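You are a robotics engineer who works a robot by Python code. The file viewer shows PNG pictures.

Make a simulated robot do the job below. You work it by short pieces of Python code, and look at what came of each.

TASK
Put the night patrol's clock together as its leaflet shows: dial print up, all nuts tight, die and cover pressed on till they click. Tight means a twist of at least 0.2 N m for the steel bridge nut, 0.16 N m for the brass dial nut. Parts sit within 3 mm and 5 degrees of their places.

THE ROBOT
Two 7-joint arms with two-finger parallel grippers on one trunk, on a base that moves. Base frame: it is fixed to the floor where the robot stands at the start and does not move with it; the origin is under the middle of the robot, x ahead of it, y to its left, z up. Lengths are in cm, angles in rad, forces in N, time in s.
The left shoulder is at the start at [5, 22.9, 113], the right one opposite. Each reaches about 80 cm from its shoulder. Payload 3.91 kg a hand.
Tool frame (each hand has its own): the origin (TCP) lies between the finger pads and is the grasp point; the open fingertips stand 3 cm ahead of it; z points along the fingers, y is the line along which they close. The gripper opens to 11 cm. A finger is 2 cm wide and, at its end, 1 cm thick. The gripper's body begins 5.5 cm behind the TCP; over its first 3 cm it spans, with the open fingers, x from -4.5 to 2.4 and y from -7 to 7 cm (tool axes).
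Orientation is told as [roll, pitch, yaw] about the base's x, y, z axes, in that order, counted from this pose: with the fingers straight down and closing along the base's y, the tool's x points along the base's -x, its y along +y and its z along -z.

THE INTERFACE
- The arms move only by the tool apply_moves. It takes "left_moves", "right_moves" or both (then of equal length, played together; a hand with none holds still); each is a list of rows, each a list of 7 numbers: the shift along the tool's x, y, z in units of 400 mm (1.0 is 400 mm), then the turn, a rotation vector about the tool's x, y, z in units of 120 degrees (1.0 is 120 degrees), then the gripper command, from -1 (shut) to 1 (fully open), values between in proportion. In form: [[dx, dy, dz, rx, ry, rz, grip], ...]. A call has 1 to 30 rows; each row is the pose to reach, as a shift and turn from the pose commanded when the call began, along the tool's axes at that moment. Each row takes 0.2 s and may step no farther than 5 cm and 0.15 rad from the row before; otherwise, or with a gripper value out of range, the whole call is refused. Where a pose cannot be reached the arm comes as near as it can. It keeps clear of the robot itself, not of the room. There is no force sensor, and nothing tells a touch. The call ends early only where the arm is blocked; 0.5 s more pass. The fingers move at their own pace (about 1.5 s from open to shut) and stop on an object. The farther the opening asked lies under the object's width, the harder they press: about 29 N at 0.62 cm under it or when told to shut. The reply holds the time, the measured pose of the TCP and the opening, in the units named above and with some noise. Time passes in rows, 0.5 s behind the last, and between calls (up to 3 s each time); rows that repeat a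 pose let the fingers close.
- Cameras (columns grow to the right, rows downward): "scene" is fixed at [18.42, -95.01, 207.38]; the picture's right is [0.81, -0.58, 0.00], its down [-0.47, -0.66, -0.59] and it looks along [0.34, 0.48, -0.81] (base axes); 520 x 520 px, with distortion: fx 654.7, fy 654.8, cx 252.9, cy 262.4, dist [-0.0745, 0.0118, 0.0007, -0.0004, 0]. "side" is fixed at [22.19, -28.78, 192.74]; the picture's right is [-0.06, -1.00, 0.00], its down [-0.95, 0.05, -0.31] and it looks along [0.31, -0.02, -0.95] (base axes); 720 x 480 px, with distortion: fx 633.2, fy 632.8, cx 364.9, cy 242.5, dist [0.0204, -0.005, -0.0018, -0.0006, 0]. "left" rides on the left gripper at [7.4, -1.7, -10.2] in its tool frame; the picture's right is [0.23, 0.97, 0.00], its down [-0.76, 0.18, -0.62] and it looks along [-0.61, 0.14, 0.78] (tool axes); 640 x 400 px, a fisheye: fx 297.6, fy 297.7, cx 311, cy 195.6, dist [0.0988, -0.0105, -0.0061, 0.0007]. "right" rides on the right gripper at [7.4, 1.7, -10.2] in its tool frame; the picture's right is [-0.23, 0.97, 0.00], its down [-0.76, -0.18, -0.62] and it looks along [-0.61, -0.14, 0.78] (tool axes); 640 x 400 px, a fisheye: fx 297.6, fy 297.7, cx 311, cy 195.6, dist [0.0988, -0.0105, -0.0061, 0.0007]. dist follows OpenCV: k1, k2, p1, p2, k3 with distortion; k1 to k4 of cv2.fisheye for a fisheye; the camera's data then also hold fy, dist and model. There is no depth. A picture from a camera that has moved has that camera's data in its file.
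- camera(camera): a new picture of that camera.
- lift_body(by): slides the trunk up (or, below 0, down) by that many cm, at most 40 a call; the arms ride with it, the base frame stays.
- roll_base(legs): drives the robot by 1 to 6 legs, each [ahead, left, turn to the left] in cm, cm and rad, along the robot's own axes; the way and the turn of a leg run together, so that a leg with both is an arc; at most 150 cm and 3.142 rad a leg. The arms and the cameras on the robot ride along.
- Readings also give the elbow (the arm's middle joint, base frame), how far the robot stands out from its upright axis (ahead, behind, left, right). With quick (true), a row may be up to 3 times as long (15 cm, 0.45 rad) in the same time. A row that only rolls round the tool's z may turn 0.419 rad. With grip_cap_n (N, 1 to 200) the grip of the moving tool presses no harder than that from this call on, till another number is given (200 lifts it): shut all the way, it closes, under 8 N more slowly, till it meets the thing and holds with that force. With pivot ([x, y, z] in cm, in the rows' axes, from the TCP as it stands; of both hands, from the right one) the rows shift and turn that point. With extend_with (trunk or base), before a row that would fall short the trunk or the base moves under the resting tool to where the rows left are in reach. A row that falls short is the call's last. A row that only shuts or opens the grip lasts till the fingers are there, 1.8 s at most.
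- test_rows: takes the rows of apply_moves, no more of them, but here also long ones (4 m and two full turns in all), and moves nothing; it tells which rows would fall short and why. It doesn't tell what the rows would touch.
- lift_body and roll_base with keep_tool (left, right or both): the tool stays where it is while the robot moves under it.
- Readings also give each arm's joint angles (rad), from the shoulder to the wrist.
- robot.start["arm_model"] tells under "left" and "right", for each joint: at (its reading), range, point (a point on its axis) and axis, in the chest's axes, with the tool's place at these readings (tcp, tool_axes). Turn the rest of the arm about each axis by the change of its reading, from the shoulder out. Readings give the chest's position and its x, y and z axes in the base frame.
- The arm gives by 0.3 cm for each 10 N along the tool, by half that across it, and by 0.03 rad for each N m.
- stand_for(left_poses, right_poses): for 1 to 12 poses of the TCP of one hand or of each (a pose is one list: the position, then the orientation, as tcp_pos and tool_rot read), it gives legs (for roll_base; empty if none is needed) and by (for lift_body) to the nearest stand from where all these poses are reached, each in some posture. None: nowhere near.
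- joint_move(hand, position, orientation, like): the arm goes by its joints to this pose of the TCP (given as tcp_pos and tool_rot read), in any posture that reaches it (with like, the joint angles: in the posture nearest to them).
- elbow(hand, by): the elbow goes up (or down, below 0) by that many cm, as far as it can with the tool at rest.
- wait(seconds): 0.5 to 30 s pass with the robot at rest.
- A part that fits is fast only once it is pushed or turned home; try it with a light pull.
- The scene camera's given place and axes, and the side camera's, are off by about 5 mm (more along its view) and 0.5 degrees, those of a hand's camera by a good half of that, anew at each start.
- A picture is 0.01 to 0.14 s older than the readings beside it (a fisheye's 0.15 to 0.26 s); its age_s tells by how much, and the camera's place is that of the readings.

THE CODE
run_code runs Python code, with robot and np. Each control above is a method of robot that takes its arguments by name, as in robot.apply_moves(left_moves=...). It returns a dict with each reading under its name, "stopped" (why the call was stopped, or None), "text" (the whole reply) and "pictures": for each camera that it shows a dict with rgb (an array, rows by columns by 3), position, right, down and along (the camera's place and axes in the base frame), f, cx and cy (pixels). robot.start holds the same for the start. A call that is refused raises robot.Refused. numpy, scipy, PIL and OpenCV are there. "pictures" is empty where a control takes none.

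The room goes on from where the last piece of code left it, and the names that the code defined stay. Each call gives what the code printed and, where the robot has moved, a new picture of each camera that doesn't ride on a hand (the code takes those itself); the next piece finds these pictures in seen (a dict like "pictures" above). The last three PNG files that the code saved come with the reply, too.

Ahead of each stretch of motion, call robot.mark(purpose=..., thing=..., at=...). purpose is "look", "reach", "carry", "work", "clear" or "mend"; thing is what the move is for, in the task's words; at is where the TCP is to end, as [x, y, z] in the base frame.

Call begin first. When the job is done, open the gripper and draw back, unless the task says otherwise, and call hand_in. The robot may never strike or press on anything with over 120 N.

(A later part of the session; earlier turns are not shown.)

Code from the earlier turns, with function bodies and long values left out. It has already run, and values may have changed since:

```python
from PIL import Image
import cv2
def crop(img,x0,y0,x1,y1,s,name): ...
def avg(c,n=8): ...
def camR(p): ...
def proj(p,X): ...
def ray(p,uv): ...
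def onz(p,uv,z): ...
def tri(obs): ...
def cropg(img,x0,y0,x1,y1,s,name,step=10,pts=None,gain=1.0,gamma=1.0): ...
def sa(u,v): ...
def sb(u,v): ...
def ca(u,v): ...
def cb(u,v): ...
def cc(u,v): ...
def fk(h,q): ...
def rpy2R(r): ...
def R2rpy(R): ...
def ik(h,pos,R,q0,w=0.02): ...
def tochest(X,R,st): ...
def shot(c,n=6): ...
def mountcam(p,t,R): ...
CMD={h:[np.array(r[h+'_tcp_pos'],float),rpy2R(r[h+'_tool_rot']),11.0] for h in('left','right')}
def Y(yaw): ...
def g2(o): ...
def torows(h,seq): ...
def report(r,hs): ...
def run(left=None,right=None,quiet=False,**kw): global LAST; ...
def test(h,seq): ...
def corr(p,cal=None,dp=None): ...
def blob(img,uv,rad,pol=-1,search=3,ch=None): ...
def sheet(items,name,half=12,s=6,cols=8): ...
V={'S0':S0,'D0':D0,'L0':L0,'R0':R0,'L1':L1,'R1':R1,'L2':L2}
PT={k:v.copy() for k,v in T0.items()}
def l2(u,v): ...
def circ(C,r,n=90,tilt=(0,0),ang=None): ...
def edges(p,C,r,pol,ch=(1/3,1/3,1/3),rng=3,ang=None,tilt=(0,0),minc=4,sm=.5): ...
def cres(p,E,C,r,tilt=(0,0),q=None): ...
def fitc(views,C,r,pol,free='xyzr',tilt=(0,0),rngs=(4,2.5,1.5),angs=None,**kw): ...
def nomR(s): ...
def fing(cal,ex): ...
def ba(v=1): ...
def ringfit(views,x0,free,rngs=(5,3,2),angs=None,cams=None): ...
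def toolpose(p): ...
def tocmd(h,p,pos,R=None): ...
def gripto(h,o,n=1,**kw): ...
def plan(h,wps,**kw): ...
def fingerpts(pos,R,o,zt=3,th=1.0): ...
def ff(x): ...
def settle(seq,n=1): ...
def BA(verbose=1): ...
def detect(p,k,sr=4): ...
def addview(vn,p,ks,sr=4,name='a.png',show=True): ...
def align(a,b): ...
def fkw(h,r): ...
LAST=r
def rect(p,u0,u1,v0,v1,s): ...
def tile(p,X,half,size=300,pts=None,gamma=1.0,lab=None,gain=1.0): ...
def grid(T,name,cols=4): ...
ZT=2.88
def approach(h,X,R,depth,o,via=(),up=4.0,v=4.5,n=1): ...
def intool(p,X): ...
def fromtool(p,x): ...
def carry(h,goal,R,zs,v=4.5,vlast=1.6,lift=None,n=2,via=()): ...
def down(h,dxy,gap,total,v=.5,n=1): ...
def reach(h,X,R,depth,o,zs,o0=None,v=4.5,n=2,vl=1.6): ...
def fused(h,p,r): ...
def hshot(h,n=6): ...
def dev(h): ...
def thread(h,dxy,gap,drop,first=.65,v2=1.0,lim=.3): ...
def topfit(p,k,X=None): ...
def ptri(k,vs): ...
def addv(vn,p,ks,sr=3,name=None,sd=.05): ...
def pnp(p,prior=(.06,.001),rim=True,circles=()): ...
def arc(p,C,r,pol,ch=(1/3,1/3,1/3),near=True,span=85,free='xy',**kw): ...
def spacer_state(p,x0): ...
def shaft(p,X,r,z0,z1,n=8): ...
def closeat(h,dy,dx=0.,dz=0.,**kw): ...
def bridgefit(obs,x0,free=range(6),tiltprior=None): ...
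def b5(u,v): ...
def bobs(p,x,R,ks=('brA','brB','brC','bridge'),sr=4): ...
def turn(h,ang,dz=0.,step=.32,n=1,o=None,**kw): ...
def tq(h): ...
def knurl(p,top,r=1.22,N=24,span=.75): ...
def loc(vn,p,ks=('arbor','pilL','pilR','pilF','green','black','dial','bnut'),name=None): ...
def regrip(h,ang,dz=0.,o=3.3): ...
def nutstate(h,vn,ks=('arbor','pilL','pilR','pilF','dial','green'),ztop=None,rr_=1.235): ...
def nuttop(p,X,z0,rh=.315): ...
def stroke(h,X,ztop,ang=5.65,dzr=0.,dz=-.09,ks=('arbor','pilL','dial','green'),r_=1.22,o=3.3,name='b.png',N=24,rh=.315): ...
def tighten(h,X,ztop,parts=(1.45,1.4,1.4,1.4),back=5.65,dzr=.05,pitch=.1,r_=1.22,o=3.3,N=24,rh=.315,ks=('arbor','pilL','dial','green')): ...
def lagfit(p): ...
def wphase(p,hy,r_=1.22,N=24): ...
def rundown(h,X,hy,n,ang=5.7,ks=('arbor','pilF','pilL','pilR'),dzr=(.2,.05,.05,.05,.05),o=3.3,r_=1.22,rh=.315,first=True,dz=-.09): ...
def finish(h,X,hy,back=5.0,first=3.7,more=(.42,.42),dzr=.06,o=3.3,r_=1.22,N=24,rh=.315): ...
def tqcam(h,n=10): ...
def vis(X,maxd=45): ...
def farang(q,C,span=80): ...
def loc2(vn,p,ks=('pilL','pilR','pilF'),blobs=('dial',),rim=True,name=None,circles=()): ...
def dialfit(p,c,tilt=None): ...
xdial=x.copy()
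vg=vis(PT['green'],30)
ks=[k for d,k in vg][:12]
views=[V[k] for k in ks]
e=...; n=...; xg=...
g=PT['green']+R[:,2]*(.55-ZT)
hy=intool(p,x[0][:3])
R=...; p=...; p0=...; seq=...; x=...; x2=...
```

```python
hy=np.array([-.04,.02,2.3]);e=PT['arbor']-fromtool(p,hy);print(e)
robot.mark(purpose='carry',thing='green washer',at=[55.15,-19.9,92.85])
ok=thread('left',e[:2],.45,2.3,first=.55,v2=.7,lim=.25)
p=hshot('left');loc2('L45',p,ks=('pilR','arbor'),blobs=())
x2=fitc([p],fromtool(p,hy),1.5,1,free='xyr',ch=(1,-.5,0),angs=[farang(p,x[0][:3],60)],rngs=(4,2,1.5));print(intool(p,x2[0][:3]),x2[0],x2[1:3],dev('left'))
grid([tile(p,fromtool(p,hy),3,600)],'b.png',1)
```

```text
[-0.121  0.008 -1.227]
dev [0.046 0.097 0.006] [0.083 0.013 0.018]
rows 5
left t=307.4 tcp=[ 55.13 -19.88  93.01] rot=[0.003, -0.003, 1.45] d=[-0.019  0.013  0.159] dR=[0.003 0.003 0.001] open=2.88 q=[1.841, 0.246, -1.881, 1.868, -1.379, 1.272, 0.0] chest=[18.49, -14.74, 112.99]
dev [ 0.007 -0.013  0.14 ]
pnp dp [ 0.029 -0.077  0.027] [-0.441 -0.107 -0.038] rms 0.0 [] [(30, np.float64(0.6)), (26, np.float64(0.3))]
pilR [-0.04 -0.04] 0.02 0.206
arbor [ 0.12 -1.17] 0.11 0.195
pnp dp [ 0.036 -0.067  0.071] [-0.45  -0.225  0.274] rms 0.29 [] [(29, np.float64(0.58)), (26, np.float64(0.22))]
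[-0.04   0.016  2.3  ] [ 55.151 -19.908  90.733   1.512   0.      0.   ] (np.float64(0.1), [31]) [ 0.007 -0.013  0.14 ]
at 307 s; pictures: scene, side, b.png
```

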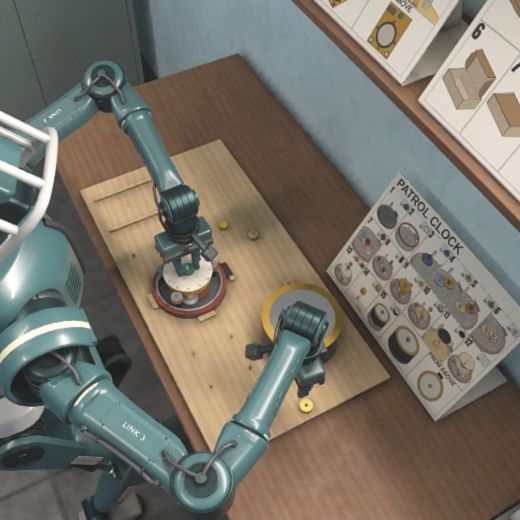

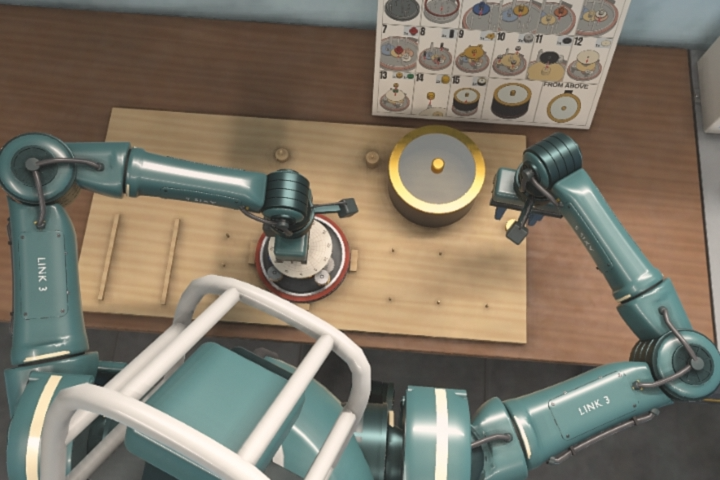

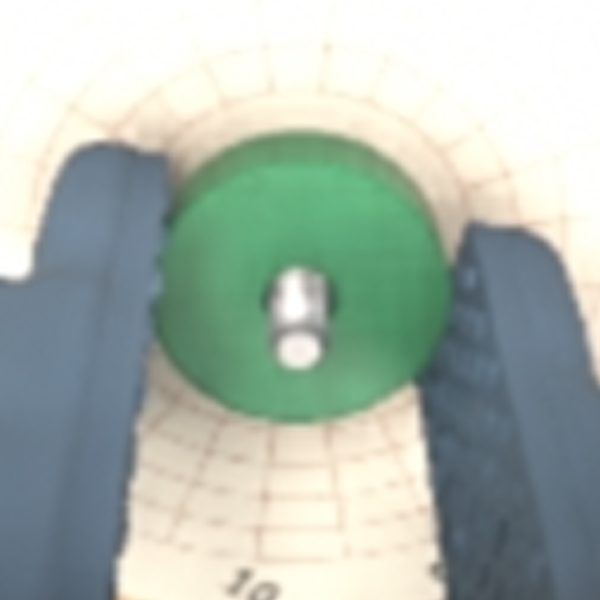

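```python
Xd=np.array([70.95,-9.85,84.9]);vd=vis(Xd,32);print(vd);ks=[k for d,k in vd][:16]
grid([tile(V[k],Xd,2.2,380,gamma=.9,lab=k,pts=circ(Xd,1.1,24)) for k in ks],'a.png',4)
vp=vis(PT['post'],20);print(vp);kp=[k for d,k in vp][:16]
grid([tile(V[k],PT['post'],1.5,380,gamma=1,lab=k,pts=circ(PT['post'],.17,8)) for k in kp],'b.png',4)
```

```text
[(np.float64(15.1), 'L12'), (np.float64(23.3), 'L28'), (np.float64(23.8), 'L38'), (np.float64(24.8), 'R12'), (np.float64(27.5), 'R15'), (np.float64(28.3), 'L41'), (np.float64(28.3), 'L42'), (np.float64(28.9), 'L45'), (np.float64(29.8), 'L40'), (np.float64(30.0), 'L3'), (np.float64(30.2), 'L44'), (np.float64(30.3), 'R10'), (np.float64(30.4), 'L37'), (np.float64(30.5), 'R19'), (np.float64(30.6), 'L11'), (np.float64(31.6), 'L7'), (np.float64(31.7), 'R25')]
[(np.float64(10.4), 'L24'), (np.float64(11.4), 'R33'), (np.float64(12.1), 'R12'), (np.float64(14.4), 'L20'), (np.float64(14.5), 'L35'), (np.float64(14.5), 'R15'), (np.float64(14.5), 'R35'), (np.float64(14.6), 'R32'), (np.float64(14.8), 'R31'), (np.float64(15.4), 'R30'), (np.float64(15.4), 'R6'), (np.float64(16.1), 'R5'), (np.float64(16.2), 'L41'), (np.float64(16.2), 'L42'), (np.float64(16.4), 'L26'), (np.float64(16.5), 'R26'), (np.float64(17.0), 'L45'), (np.float64(17.0), 'R19'), (np.float64(17.9), 'L40'), (np.float64(18.5), 'L44'), (np.float64(18.6), 'L37'), (np.float64(18.7), 'R10'), (np.float64(18.9), 'R25'), (np.float64(19.8), 'L7')]
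at 307 s; pictures: a.png, b.png
```

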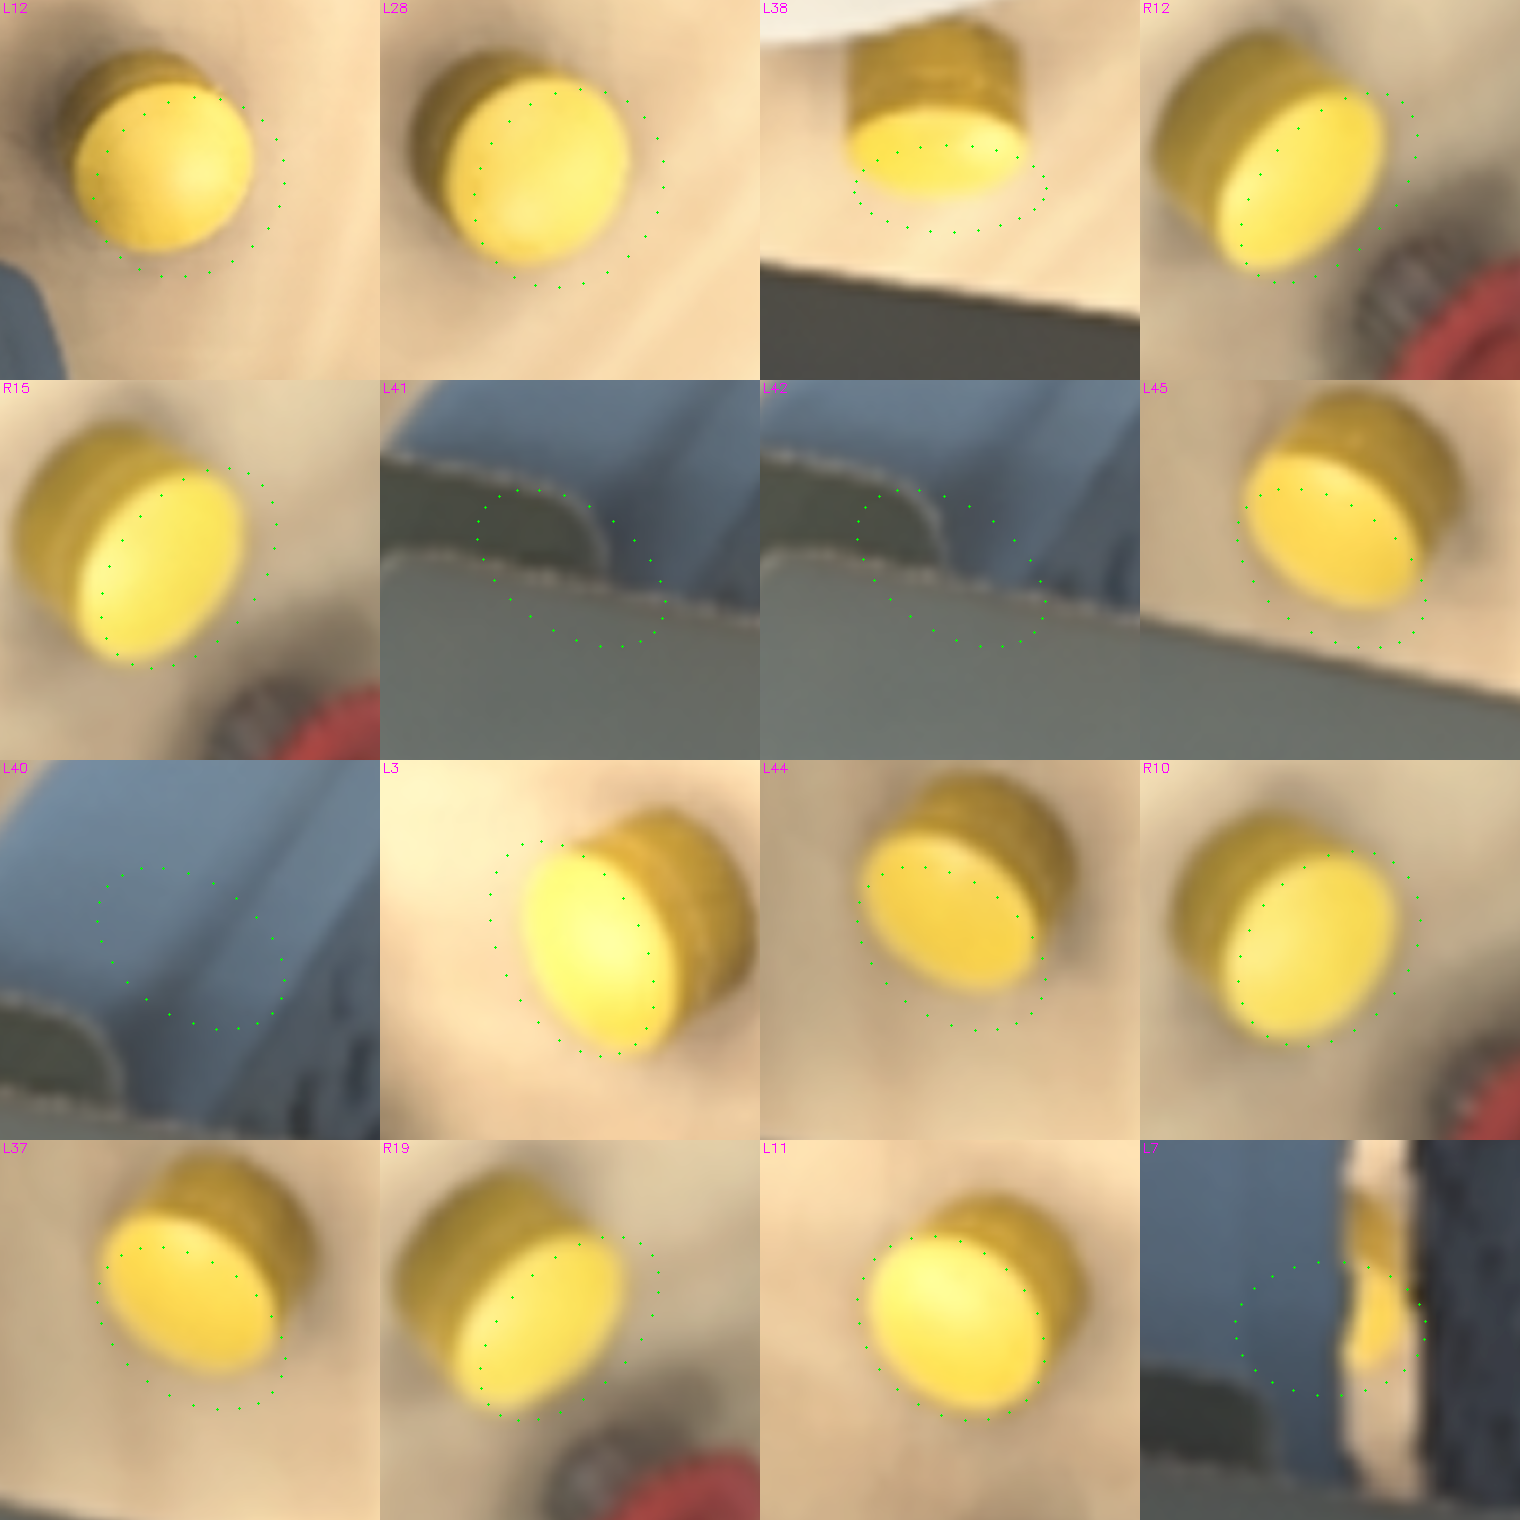

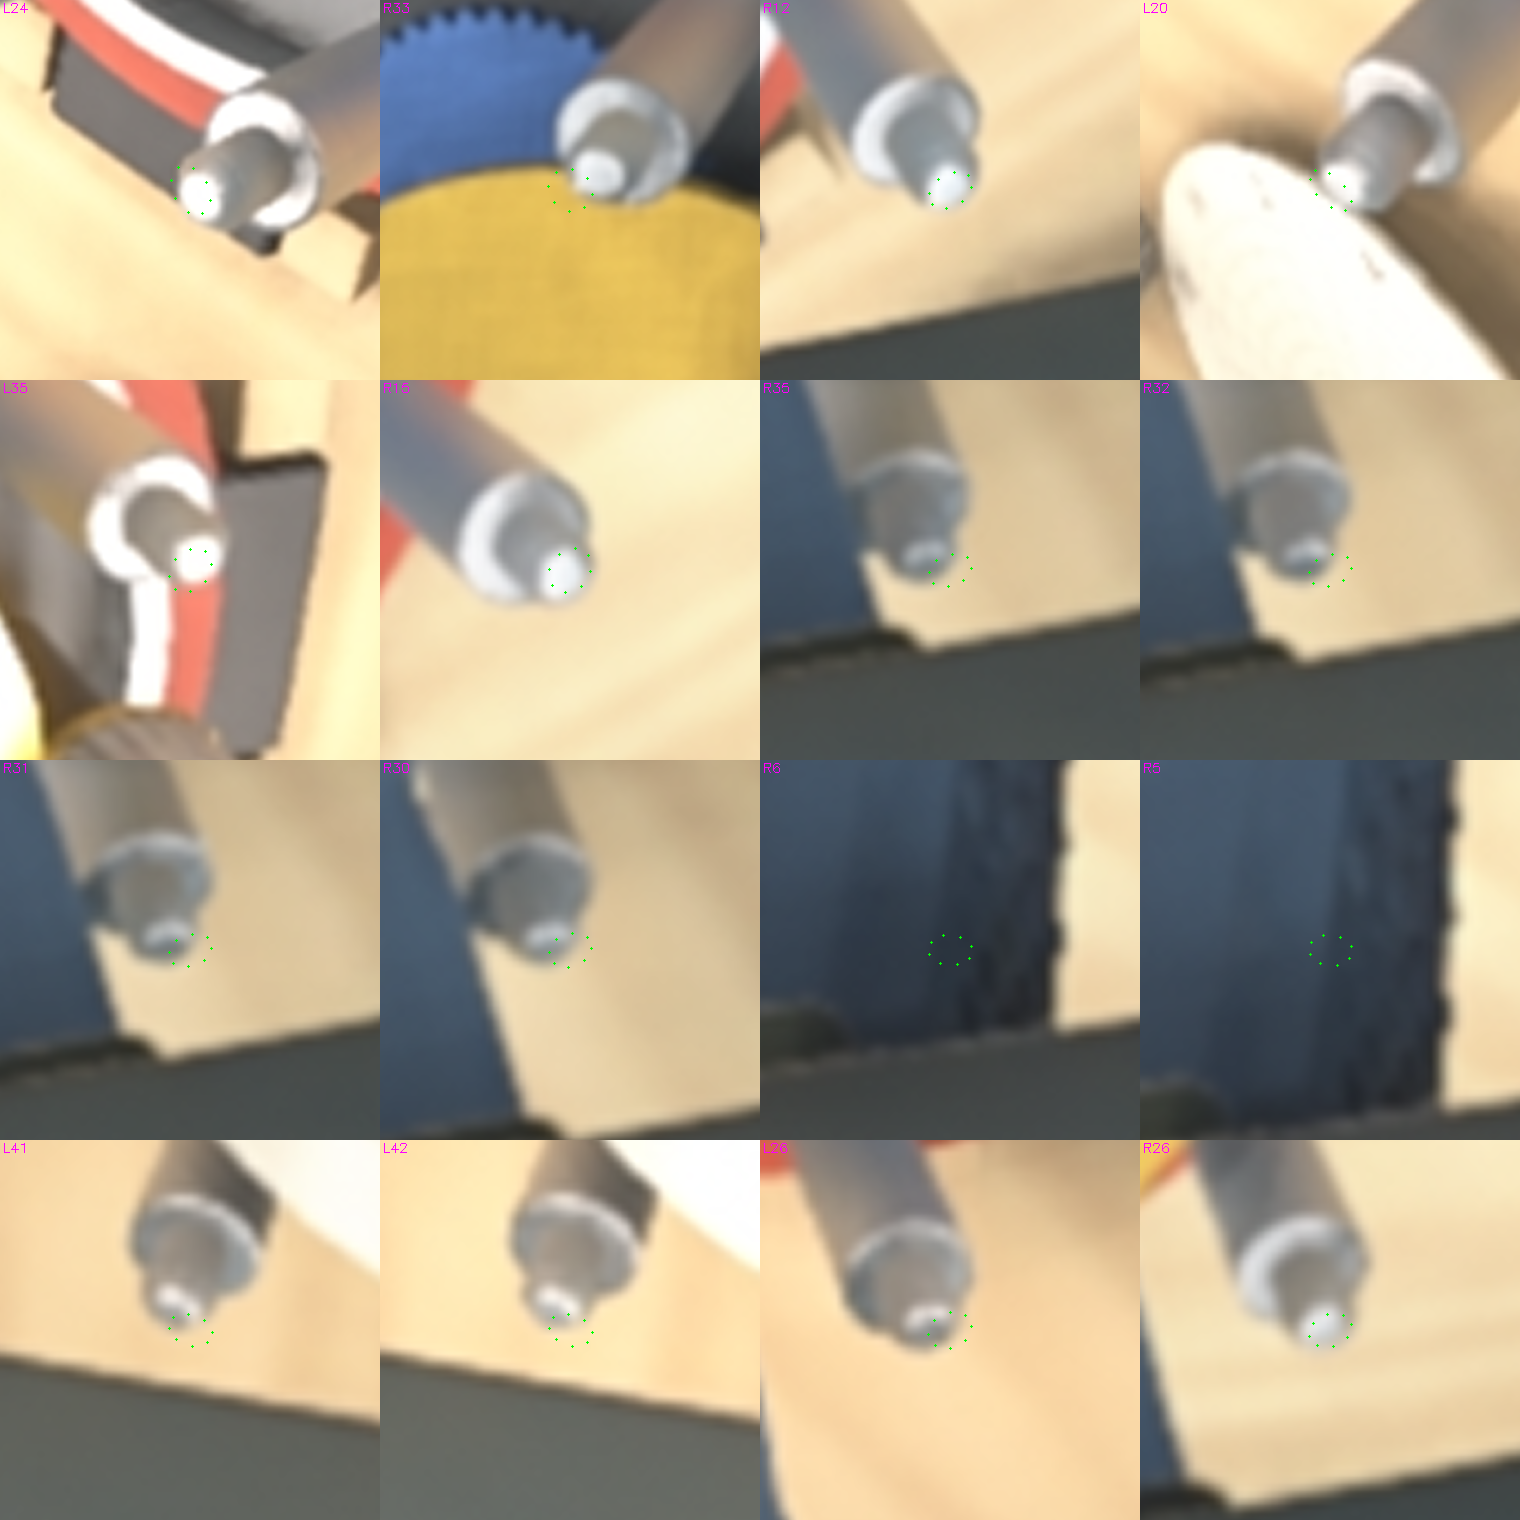

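```python
ks=['L12','L28','L38','R12','R15','L45','L3','L44','R10','L37','R19','L11'];views=[V[k] for k in ks]
X0=np.array([70.95,-9.95,84.5])
xa,e,n,E=fitc(views,X0,1.03,1,free='xyzr',ch=(0,0,1),angs=[farang(q,X0,80) for q in views],rngs=(5,3,2,1.5));print('far edge',xa,e,n)
xb_,e,n,E=fitc(views,xa[:3],1.03,-1,free='xyzr',ch=(.5,.5,0),angs=[farang(q,X0,70)+180 for q in views],rngs=(3,2,1.5));print('near edge',xb_,e,n)
xc,e,n,E=fitc(views,np.r_[xa[:2],83.28],1.0,1,free='xyzr',ch=(0,0,1),angs=[farang(q,X0,70)+180 for q in views],rngs=(3,2,1.5));print('bottom',xc,e,n)
grid([tile(V[k],xa[:3],2.2,380,gamma=.9,lab=k,pts=np.r_[circ(xa[:3],xa[3],24),circ(xc[:3],xc[3],24)]) for k in ks],'a.png',4)
# post tip
kp=['L24','R33','R12','L35','R15','R35','R31','R30','L41','L42','L26','R26']
off={'L24':(199,196),'R33':(217,174),'R12':(186,188),'L35':(194,177),'R15':(184,192),'R35':(166,172),'R31':(166,176),'R30':(169,177),'L41':(177,162),'L42':(177,163),'L26':(168,179),'R26':(186,185)}
obs=[]
for k in kp:
    q=corr(V[k]);uv=proj(q,PT['post'])[0];d=np.linalg.norm(PT['post']-q['position']);s_=190/(1.5*q['f']/d);obs.append((q,uv+(np.array(off[k])-190)/s_))
Xp,res=tri(obs);print(Xp,res)
xt,e,n,E=fitc([V[k] for k in kp],Xp,.17,-1,free='xyzr',rngs=(2,1.5),minc=3,sm=0);print('tip',xt,e,n)
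xs,e,n,E=fitc([V[k] for k in kp],Xp-[0,0,.65],.5,-1,free='xyzr',angs=[farang(V[k],Xp,75)+180 for k in kp],rngs=(3,2,1.5),minc=3);print('shoulder',xs,e,n)
grid([tile(V[k],Xp,1.5,380,lab=k,pts=np.r_[circ(xt[:3],xt[3],8),circ(xs[:3],xs[3],16)]) for k in kp],'b.png',4)
```

```text
far edge [71.071 -9.967 84.421  0.966  0.     0.   ] 0.2 [27, 22, 27, 41, 41, 41, 30, 41, 40, 41, 41, 37]
near edge [71.139 -9.949 84.429  1.012  0.     0.   ] 0.11 [36, 22, 36, 36, 36, 36, 36, 36, 36, 36, 36, 36]
bottom [71.151 -9.939 83.238  1.007  0.     0.   ] 0.19 [36, 31, 35, 36, 36, 36, 36, 36, 36, 36, 36, 36]
[ 59.847 -15.769  90.574] [[1.1, -0.8], [-0.3, -0.0], [-0.5, -0.8], [-0.4, -0.0], [-0.6, 0.3], [-0.0, 1.0], [-0.0, 0.4], [-0.4, 0.4], [0.2, 0.3], [0.2, 0.1], [-0.2, 0.6], [-0.9, 0.1]]
tip [ 59.86  -15.77   90.575   0.175   0.      0.   ] 0.29 [89, 90, 90, 75, 90, 60, 53, 56, 75, 73, 57, 73]
shoulder [ 59.867 -15.777  89.828   0.484   0.      0.   ] 0.3 [34, 35, 33, 36, 34, 27, 25, 26, 34, 35, 31, 36]
at 307 s; pictures: a.png, b.png
```

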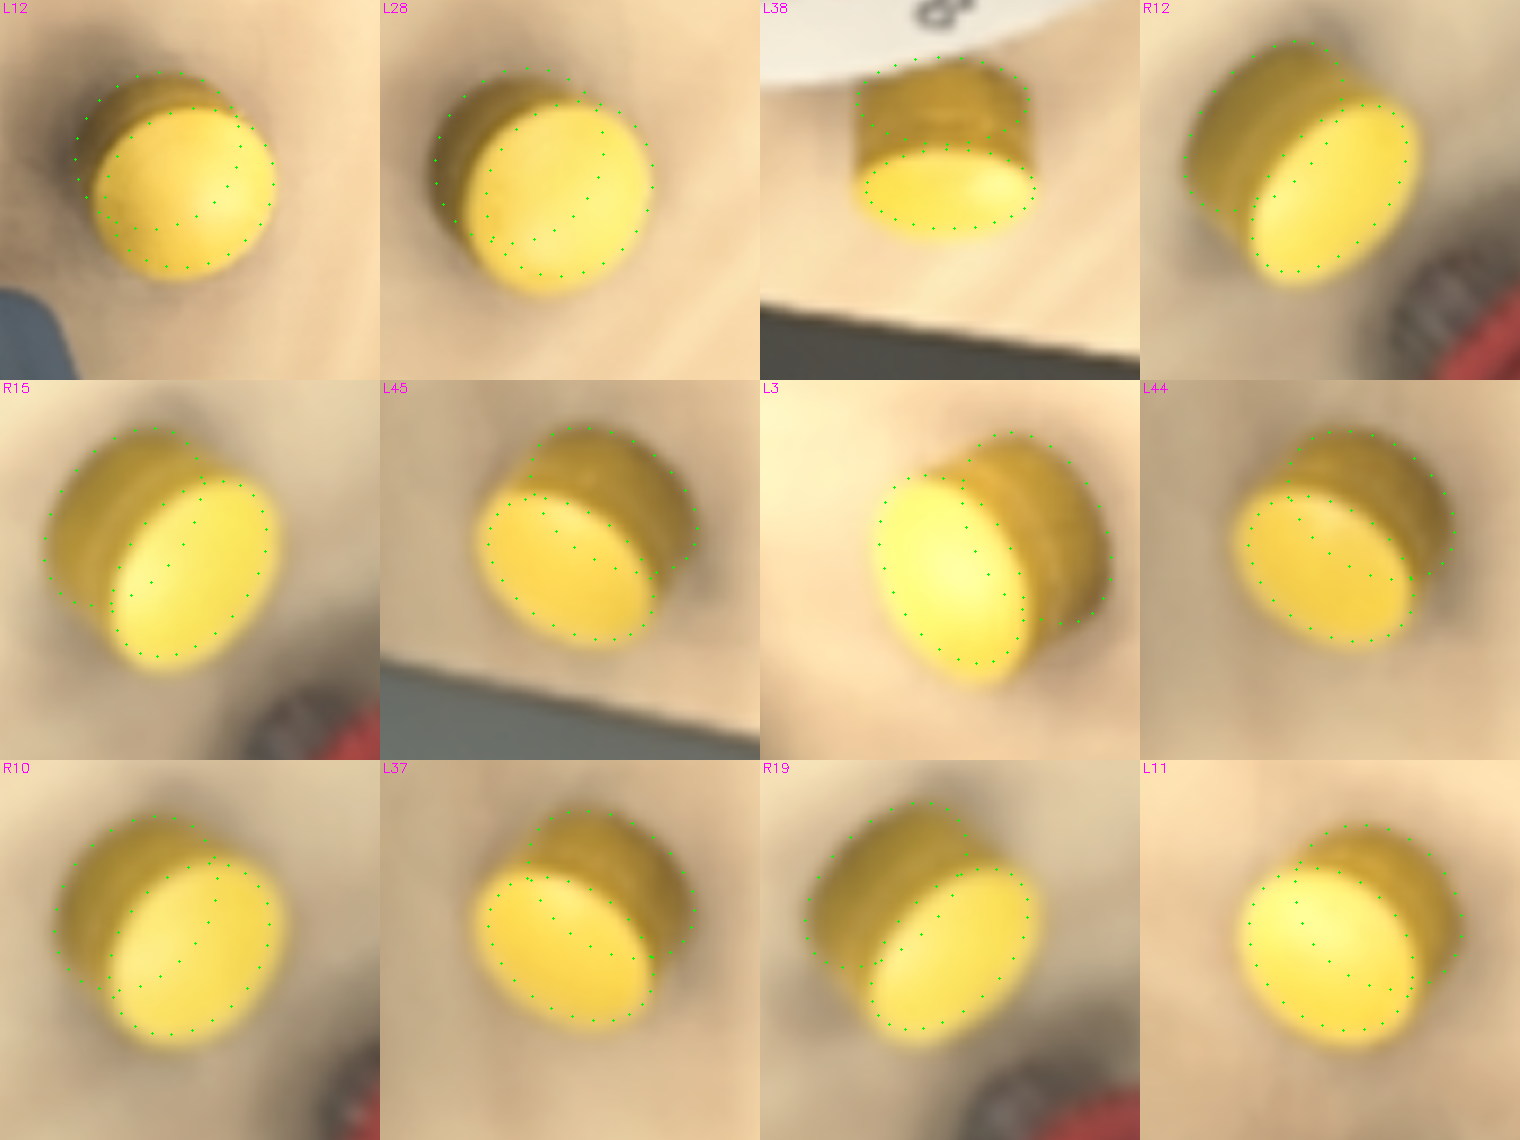

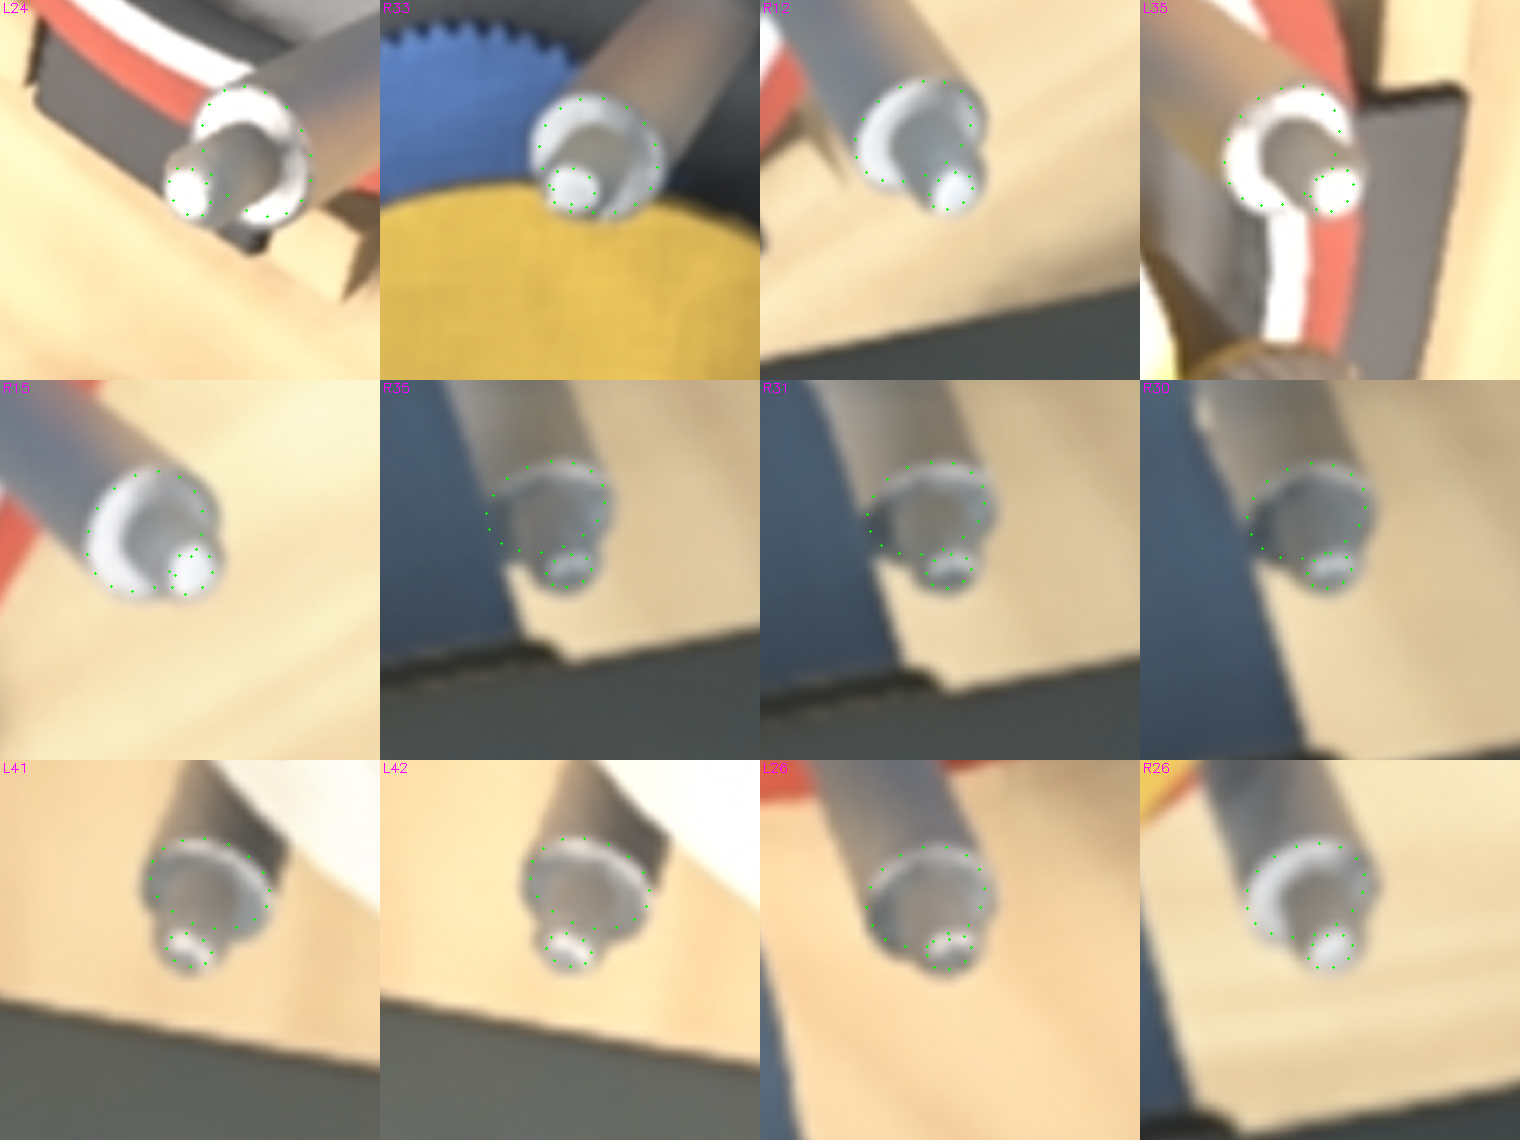

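```python
PT['post']=np.array([59.86,-15.772,90.575]);PT['die']=np.array([71.145,-9.945,84.44])
pr=shot('right');V['R40']=pr
vb=vis(PT['bnut'],32);print(vb);ks=[k for d,k in vb][:12];views=[V[k] for k in ks]
xh,e,n,E=fitc(views,PT['bnut'],.32,1,free='xyzr',rngs=(3,2,1.5));print(xh,e,n)
print(fitc([pr],PT['bnut'],.32,1,free='xyr',rngs=(3,2,1.5))[:3])
grid([tile(V[k],PT['bnut'],2.4,380,lab=k,pts=np.r_[circ(xh[:3],xh[3],10),circ(xh[:3],1.38,24),circ(np.r_[xh[:2],83.25],1.38,24)]) for k in ks],'a.png',4)
```

```text
[(np.float64(16.1), 'R8'), (np.float64(23.7), 'R40'), (np.float64(31.2), 'R21'), (np.float64(31.2), 'R22')]
[ 58.415 -58.099  84.397   0.32    0.      0.   ] 0.1 [90, 68, 0, 0]
(array([ 58.361, -58.017,  84.409,   0.281,   0.   ,   0.   ]), np.float64(0.09), [90])
at 307 s; pictures: a.png
```

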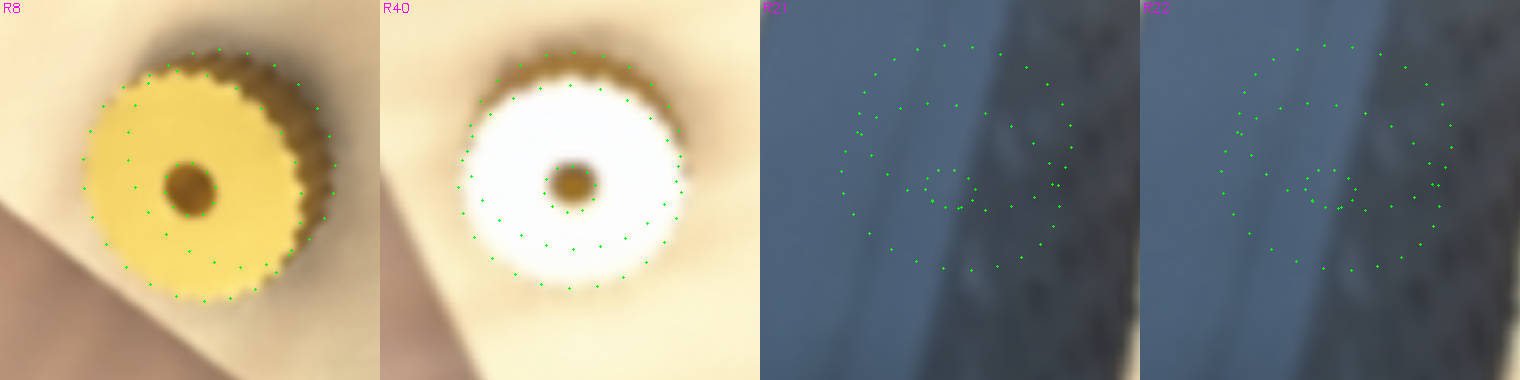

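```python
robot.mark(purpose='clear',thing='green washer',at=[55.15,-19.9,95.5])
gripto('left',4.1,quiet=True)
PT['bnut']=np.array([58.39,-58.06,84.40])
R=Y(np.radians(83));g=PT['die']+R[:,2]*(.85-ZT);p0=CMD['left'][0]
sl=settle(plan('left',[(np.r_[p0[:2],95.8],None,None,2.5),(np.r_[63,-15,95.6],R,3.5,4.0),(np.r_[g[:2],91.5],R,None,4.0),(g+[0,0,2.0],None,None,3.0),(g,None,None,1.2)],blend=2.0),2)
Rr=Y(np.radians(-8));gr=PT['bnut']+Rr[:,2]*(.9-ZT)
sr=settle(plan('right',[(gr+[0,0,4.],Rr,None,2.2),(gr,None,None,1.2)],blend=2.0),2)
print([ (s_[0].round(1).tolist(),s_[2]) for s_ in sl]);print([ (s_[0].round(1).tolist(),s_[2]) for s_ in sr]);test('left',sl);test('right',sr)
sr=[tuple(CMD['right'])]*max(0,len(sl)-len(sr))+sr
robot.mark(purpose='reach',thing='brass dial nut (right hand), die (left hand)',at=gr.round(1).tolist())
run(left=sl,right=sr)
p=hshot('right');V['R41']=p;pl=hshot('left');V['L46']=pl
x=fitc([p],PT['bnut'],.32,1,free='xyr',rngs=(5,3,1.5),minc=1);hy=intool(p,x[0][:3]);print(hy,x[0],x[1:3],dev('right'))
xl=fitc([pl],PT['die'],1.02,-1,free='xyr',ch=(.5,.5,-1),rngs=(4,2,1.5),angs=[farang(pl,PT['die'],100)]);print(intool(pl,xl[0][:3]),xl[0],xl[1:3])
grid([tile(p,x[0][:3],3.2,600,pts=np.r_[circ(x[0][:3],1.4,40),circ(x[0][:3],.32,12)]),tile(pl,PT['die'],3.2,600,pts=circ(xl[0][:3],xl[0][3],30))],'b.png',2)
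```

```text
[([55.1, -19.9, 93.5], 4.1), ([55.4, -19.7, 95.5], 3.5), ([58.0, -18.1, 95.7], 3.5), ([61.1, -16.2, 95.6], 3.5), ([64.2, -14.2, 95.0], 3.5), ([67.1, -12.4, 93.5], 3.5), ([70.0, -10.6, 92.1], 3.5), ([71.1, -9.9, 89.8], 3.5), ([71.1, -9.9, 88.3], 3.5), ([71.1, -9.9, 87.1], 3.5), ([71.1, -9.9, 86.5], 3.5), ([71.1, -9.9, 86.5], 3.5), ([71.1, -9.9, 86.5], 3.5)]
[([57.2, -56.2, 95.4], 4.4), ([57.6, -56.8, 93.7], 4.4), ([58.0, -57.5, 91.9], 4.4), ([58.3, -57.9, 90.3], 4.4), ([58.4, -58.0, 89.2], 4.4), ([58.4, -58.1, 88.1], 4.4), ([58.4, -58.1, 87.0], 4.4), ([58.4, -58.1, 86.4], 4.4), ([58.4, -58.1, 86.4], 4.4), ([58.4, -58.1, 86.4], 4.4)]
test 13 every row is in reach
test 10 every row is in reach
rows 13
left t=310.7 tcp=[71.21 -9.94 86.48] rot=[-0.001, -0.001, 1.45] d=[0.065 0.005 0.01 ] dR=[ 0.001 -0.001  0.001] open=3.5 q=[1.665, 0.442, -1.953, 1.452, -1.44, 1.241, -0.581] chest=[18.5, -14.77, 112.97]
right t=310.7 tcp=[ 58.35 -58.1   86.43] rot=[0.001, 0.001, -0.137] d=[-0.04 -0.04  0.05] dR=[0.001 0.001 0.003] open=4.41 q=[1.34, 1.162, -1.51, 1.681, -1.676, 1.433, -2.62] chest=[18.5, -14.77, 112.97]
[-0.017  0.039  2.053] [ 58.376 -58.079  84.4     0.324   0.      0.   ] (np.float64(0.1), [76]) [-0.074 -0.047  0.066]
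[-0.059  0.013  2.077] [71.155 -9.916 84.44   1.043  0.     0.   ] (np.float64(0.08), [51])
at 311 s; pictures: scene, side, b.png
```

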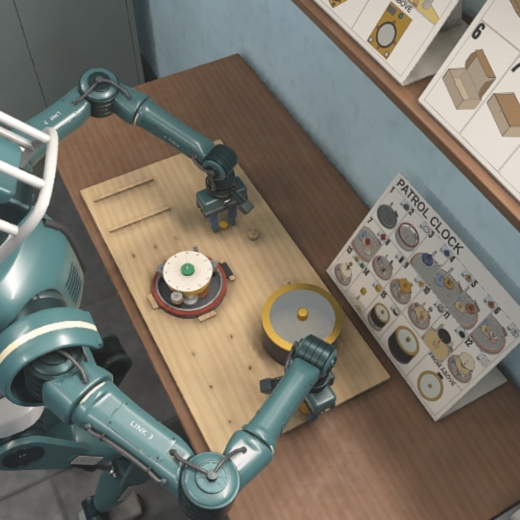

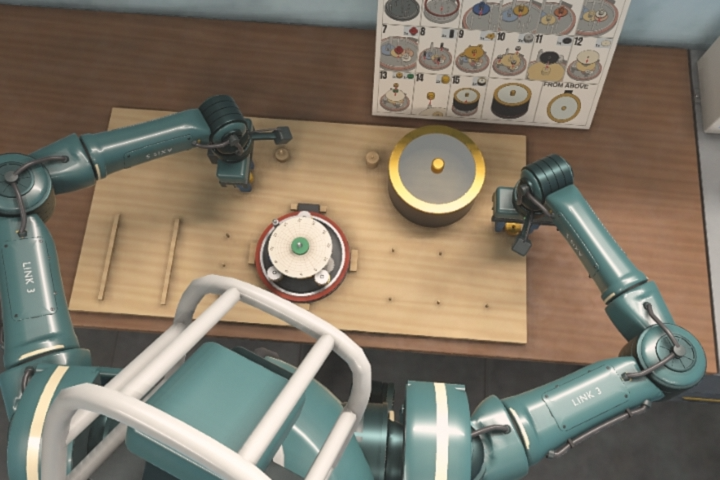

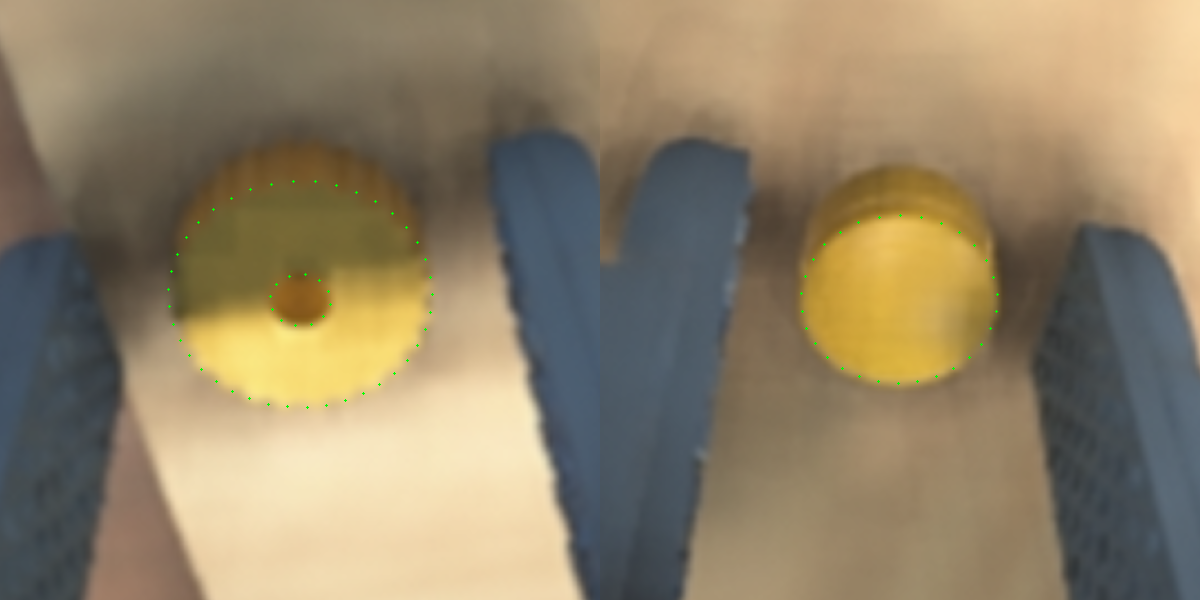

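```python
gripto('right',0.,n=2)
p=hshot('right');x=fitc([p],fromtool(p,[-.017,-.01,2.05]),.32,1,free='xyr',rngs=(3,2,1.5),minc=1);hy=intool(p,x[0][:3]);print(hy,x[0],x[1:3],dev('right'))
if 2.5<LAST['right_opening']<2.95 and np.hypot(*hy[:2])<.2:
    hy[1]=-.01;BH=1.13
    R=Y(np.radians(65));goal=np.r_[PT['arbor'][:2],PT['arbor'][2]+.45+BH]-R@hy;p0=CMD['right'][0]
    seq=settle(plan('right',[(np.r_[p0[:2],92.],None,None,2.5),(np.r_[56.2,-46,97.2],Y(np.radians(17)),None,4.2),(np.r_[goal[:2],97.4],R,None,4.2),(goal,R,None,1.3)],blend=2.0),2)
    print(goal,[s_[0].round(1).tolist() for s_ in seq]);test('right',seq)
    robot.mark(purpose='carry',thing='brass dial nut',at=goal.round(1).tolist())
    run(right=seq);p=hshot('right');PT.pop('bnut')
    loc2('R42',p,ks=('pilR','pilF'),blobs=(),name='a.png')
    x=fitc([p],fromtool(p,hy),.32,1,free='xyr',rngs=(3,2,1.5),minc=1);print(intool(p,x[0][:3]),x[0],x[1:3],PT['arbor']-x[0][:3],dev('right'))
    xd2=fitc([p],xdial[:3],5.39,-1,free='xyz',ch=(0,0,1),rngs=(3,2,1.5),minc=12);print('dial',xd2[:3])
    Image.fromarray(cv2.resize(p['rgb'],None,fx=2,fy=2,interpolation=cv2.INTER_CUBIC)).save('b.png')
```

```text
rows 2
right t=311.7 tcp=[ 58.35 -58.09  86.44] rot=[0.001, 0.001, -0.137] d=[-0.04 -0.03  0.06] dR=[0.001 0.001 0.003] open=2.63 q=[1.342, 1.162, -1.51, 1.682, -1.676, 1.433, -2.62] chest=[18.51, -14.78, 112.97]
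[-0.051  0.032  2.05 ] [ 58.427 -58.083  84.437   0.285   0.      0.   ] (np.float64(0.3), [90]) [-0.041 -0.036  0.125]
[ 55.137 -19.896  95.251] [[58.4, -58.1, 87.1], [58.4, -58.1, 89.2], [58.3, -57.7, 91.5], [58.0, -55.7, 93.0], [57.3, -52.2, 94.5], [56.7, -48.6, 96.1], [56.2, -44.9, 97.2], [56.0, -40.9, 97.2], [55.8, -36.9, 97.3], [55.7, -32.9, 97.3], [55.5, -29.0, 97.3], [55.3, -25.0, 97.4], [55.2, -21.7, 97.4], [55.1, -20.1, 97.1], [55.1, -19.9, 96.0], [55.1, -19.9, 95.3], [55.1, -19.9, 95.3], [55.1, -19.9, 95.3]]
test 18 every row is in reach
rows 18
right t=315.7 tcp=[ 55.07 -19.83  95.37] rot=[-0.003, 0.002, 1.138] d=[-0.067  0.066  0.119] dR=[-0.003 -0.002  0.004] open=2.63 q=[1.548, 0.291, -1.501, 1.871, -1.574, 1.641, -2.84] chest=[18.4, -14.79, 112.87]
pnp dp [ 0.056 -0.067 -0.032] [-0.445 -0.352 -0.176] rms 0.0 [] [(39, np.float64(0.16)), (36, np.float64(0.16))]
pilR [0.6  0.19] 0.09 0.202
pilF None 9 0
pnp dp [ 0.063 -0.079 -0.046] [-0.315 -0.211  0.161] rms 0.29 [] [(39, np.float64(0.1)), (36, np.float64(0.22))]
[-0.024 -0.001  2.05 ] [ 55.161 -19.96   93.231   0.323   0.      0.   ] (np.float64(0.2), [77]) [ 0.007  0.106 -1.61 ] [-0.068 -0.005  0.078]
dial (array([ 55.12 , -19.93 ,  89.843,   5.39 ,   0.   ,   0.   ]), np.float64(0.2), [68])
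at 316 s; pictures: scene, side, a.png, b.png
```

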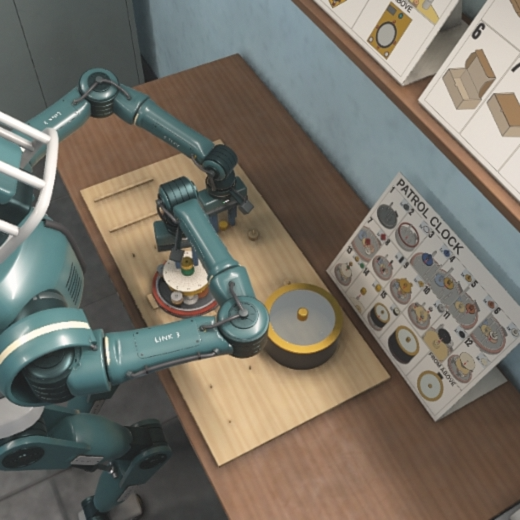

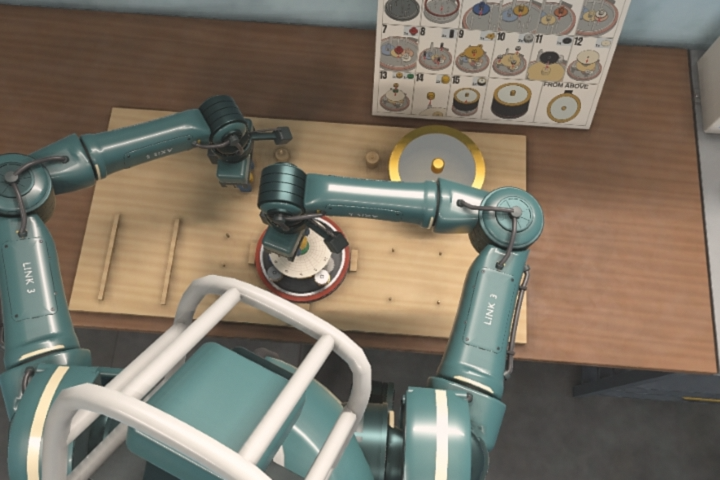

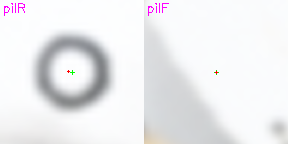

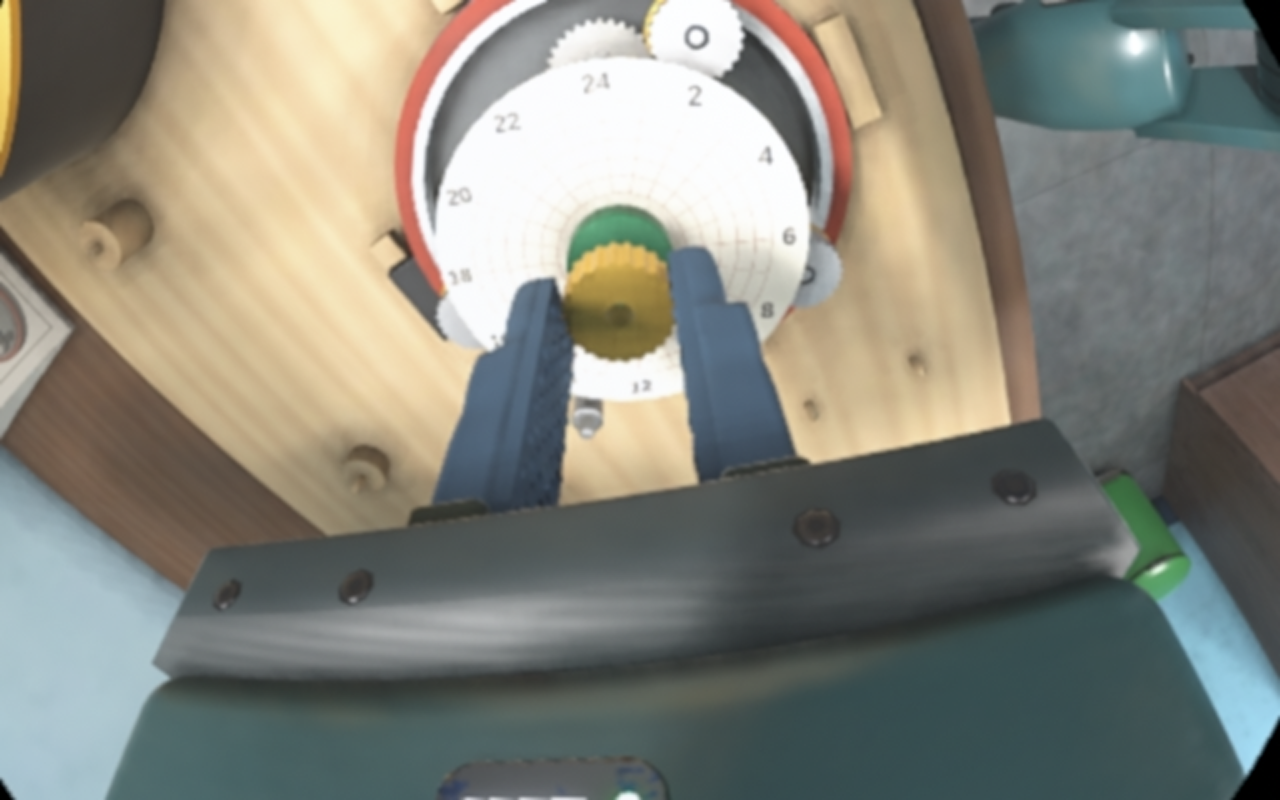

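```python
hy=intool(p,x[0][:3]);print('post check',topfit(p,'post')[0]-proj(corr(p),PT['post'])[0])
robot.mark(purpose='carry',thing='brass dial nut',at=[55.15,-19.8,94.0])
run(right=down('right',np.array([0.,.09]),.45,1.26,v=.33,n=2));print(dev('right'),tq('right'))
p=hshot('right');loc2('R43',p,ks=('pilR',),blobs=());print(fromtool(p,hy))
grid([tile(p,fromtool(p,hy),2.4,600)],'b.png',1)
```

```text
post check [ 0.289 -0.661]
rows 7
right t=317.2 tcp=[ 55.06 -19.76  94.15] rot=[-0.003, 0.002, 1.138] d=[-0.077  0.046  0.159] dR=[-0.003 -0.002  0.004] open=2.59 q=[1.531, 0.288, -1.517, 1.869, -1.597, 1.627, -2.838] chest=[18.39, -14.81, 112.88]
[-0.052 -0.02   0.252] 0.0035
pnp dp [ 0.044 -0.028  0.006] [-0.199 -0.293 -0.104] rms 0.0 [] [(40, np.float64(0.19)), (34, np.float64(0.21))]
pilR [0.54 0.12] 0.08 0.206
pnp dp [ 0.052 -0.038 -0.004] [-0.089 -0.127  0.213] rms 0.24 [] [(41, np.float64(0.11)), (34, np.float64(0.21))]
[ 55.176 -19.817  92.157]
at 317 s; pictures: scene, side, b.png
```

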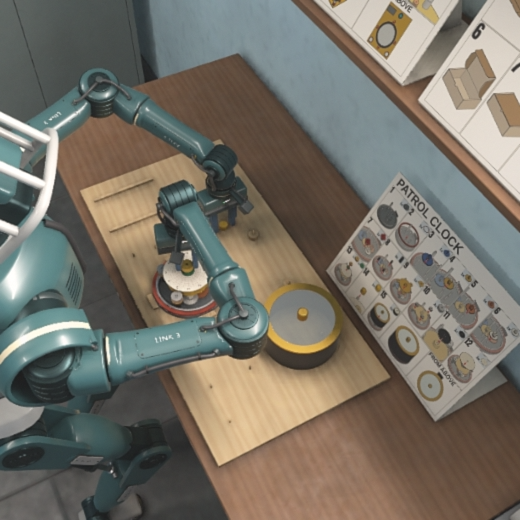

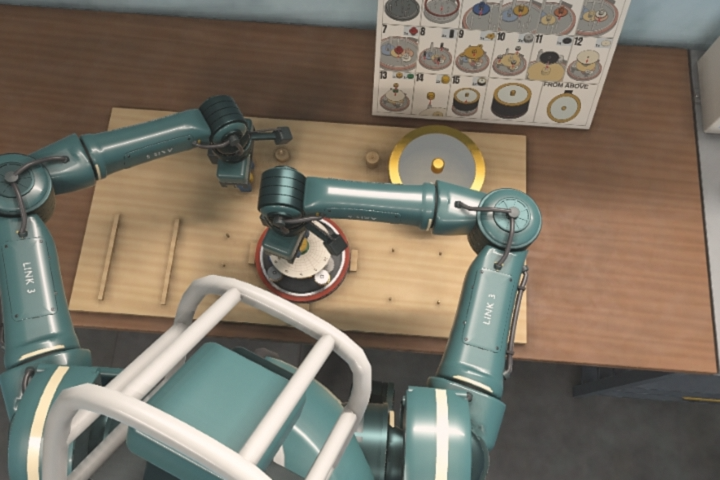

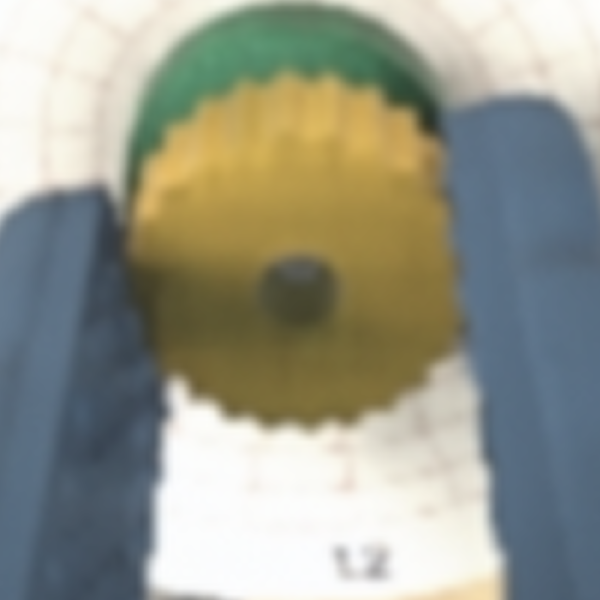

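```python
t=test('right',turn('right',5.7,dz=-.04,step=.38,n=0))
if 'every row is in reach' in t['text']:
    robot.mark(purpose='work',thing='brass dial nut',at=[55.15,-19.8,93.8])
    rundown('right',PT['arbor'],hy,3,o=3.6,r_=1.38)
```

```text
test 16 right hand would fall short: row 9, 10, 11, 12, 13, 14, 15, 16, 17 (row 9: joint 7 at its end (1 is at the shoulder); short by 0.0 cm and 2.88 rad; another posture of the arm reaches the last pose; with extend_with the robot looks for a place from which the rows are in reach)
at 317 s; pictures: scene, side
```

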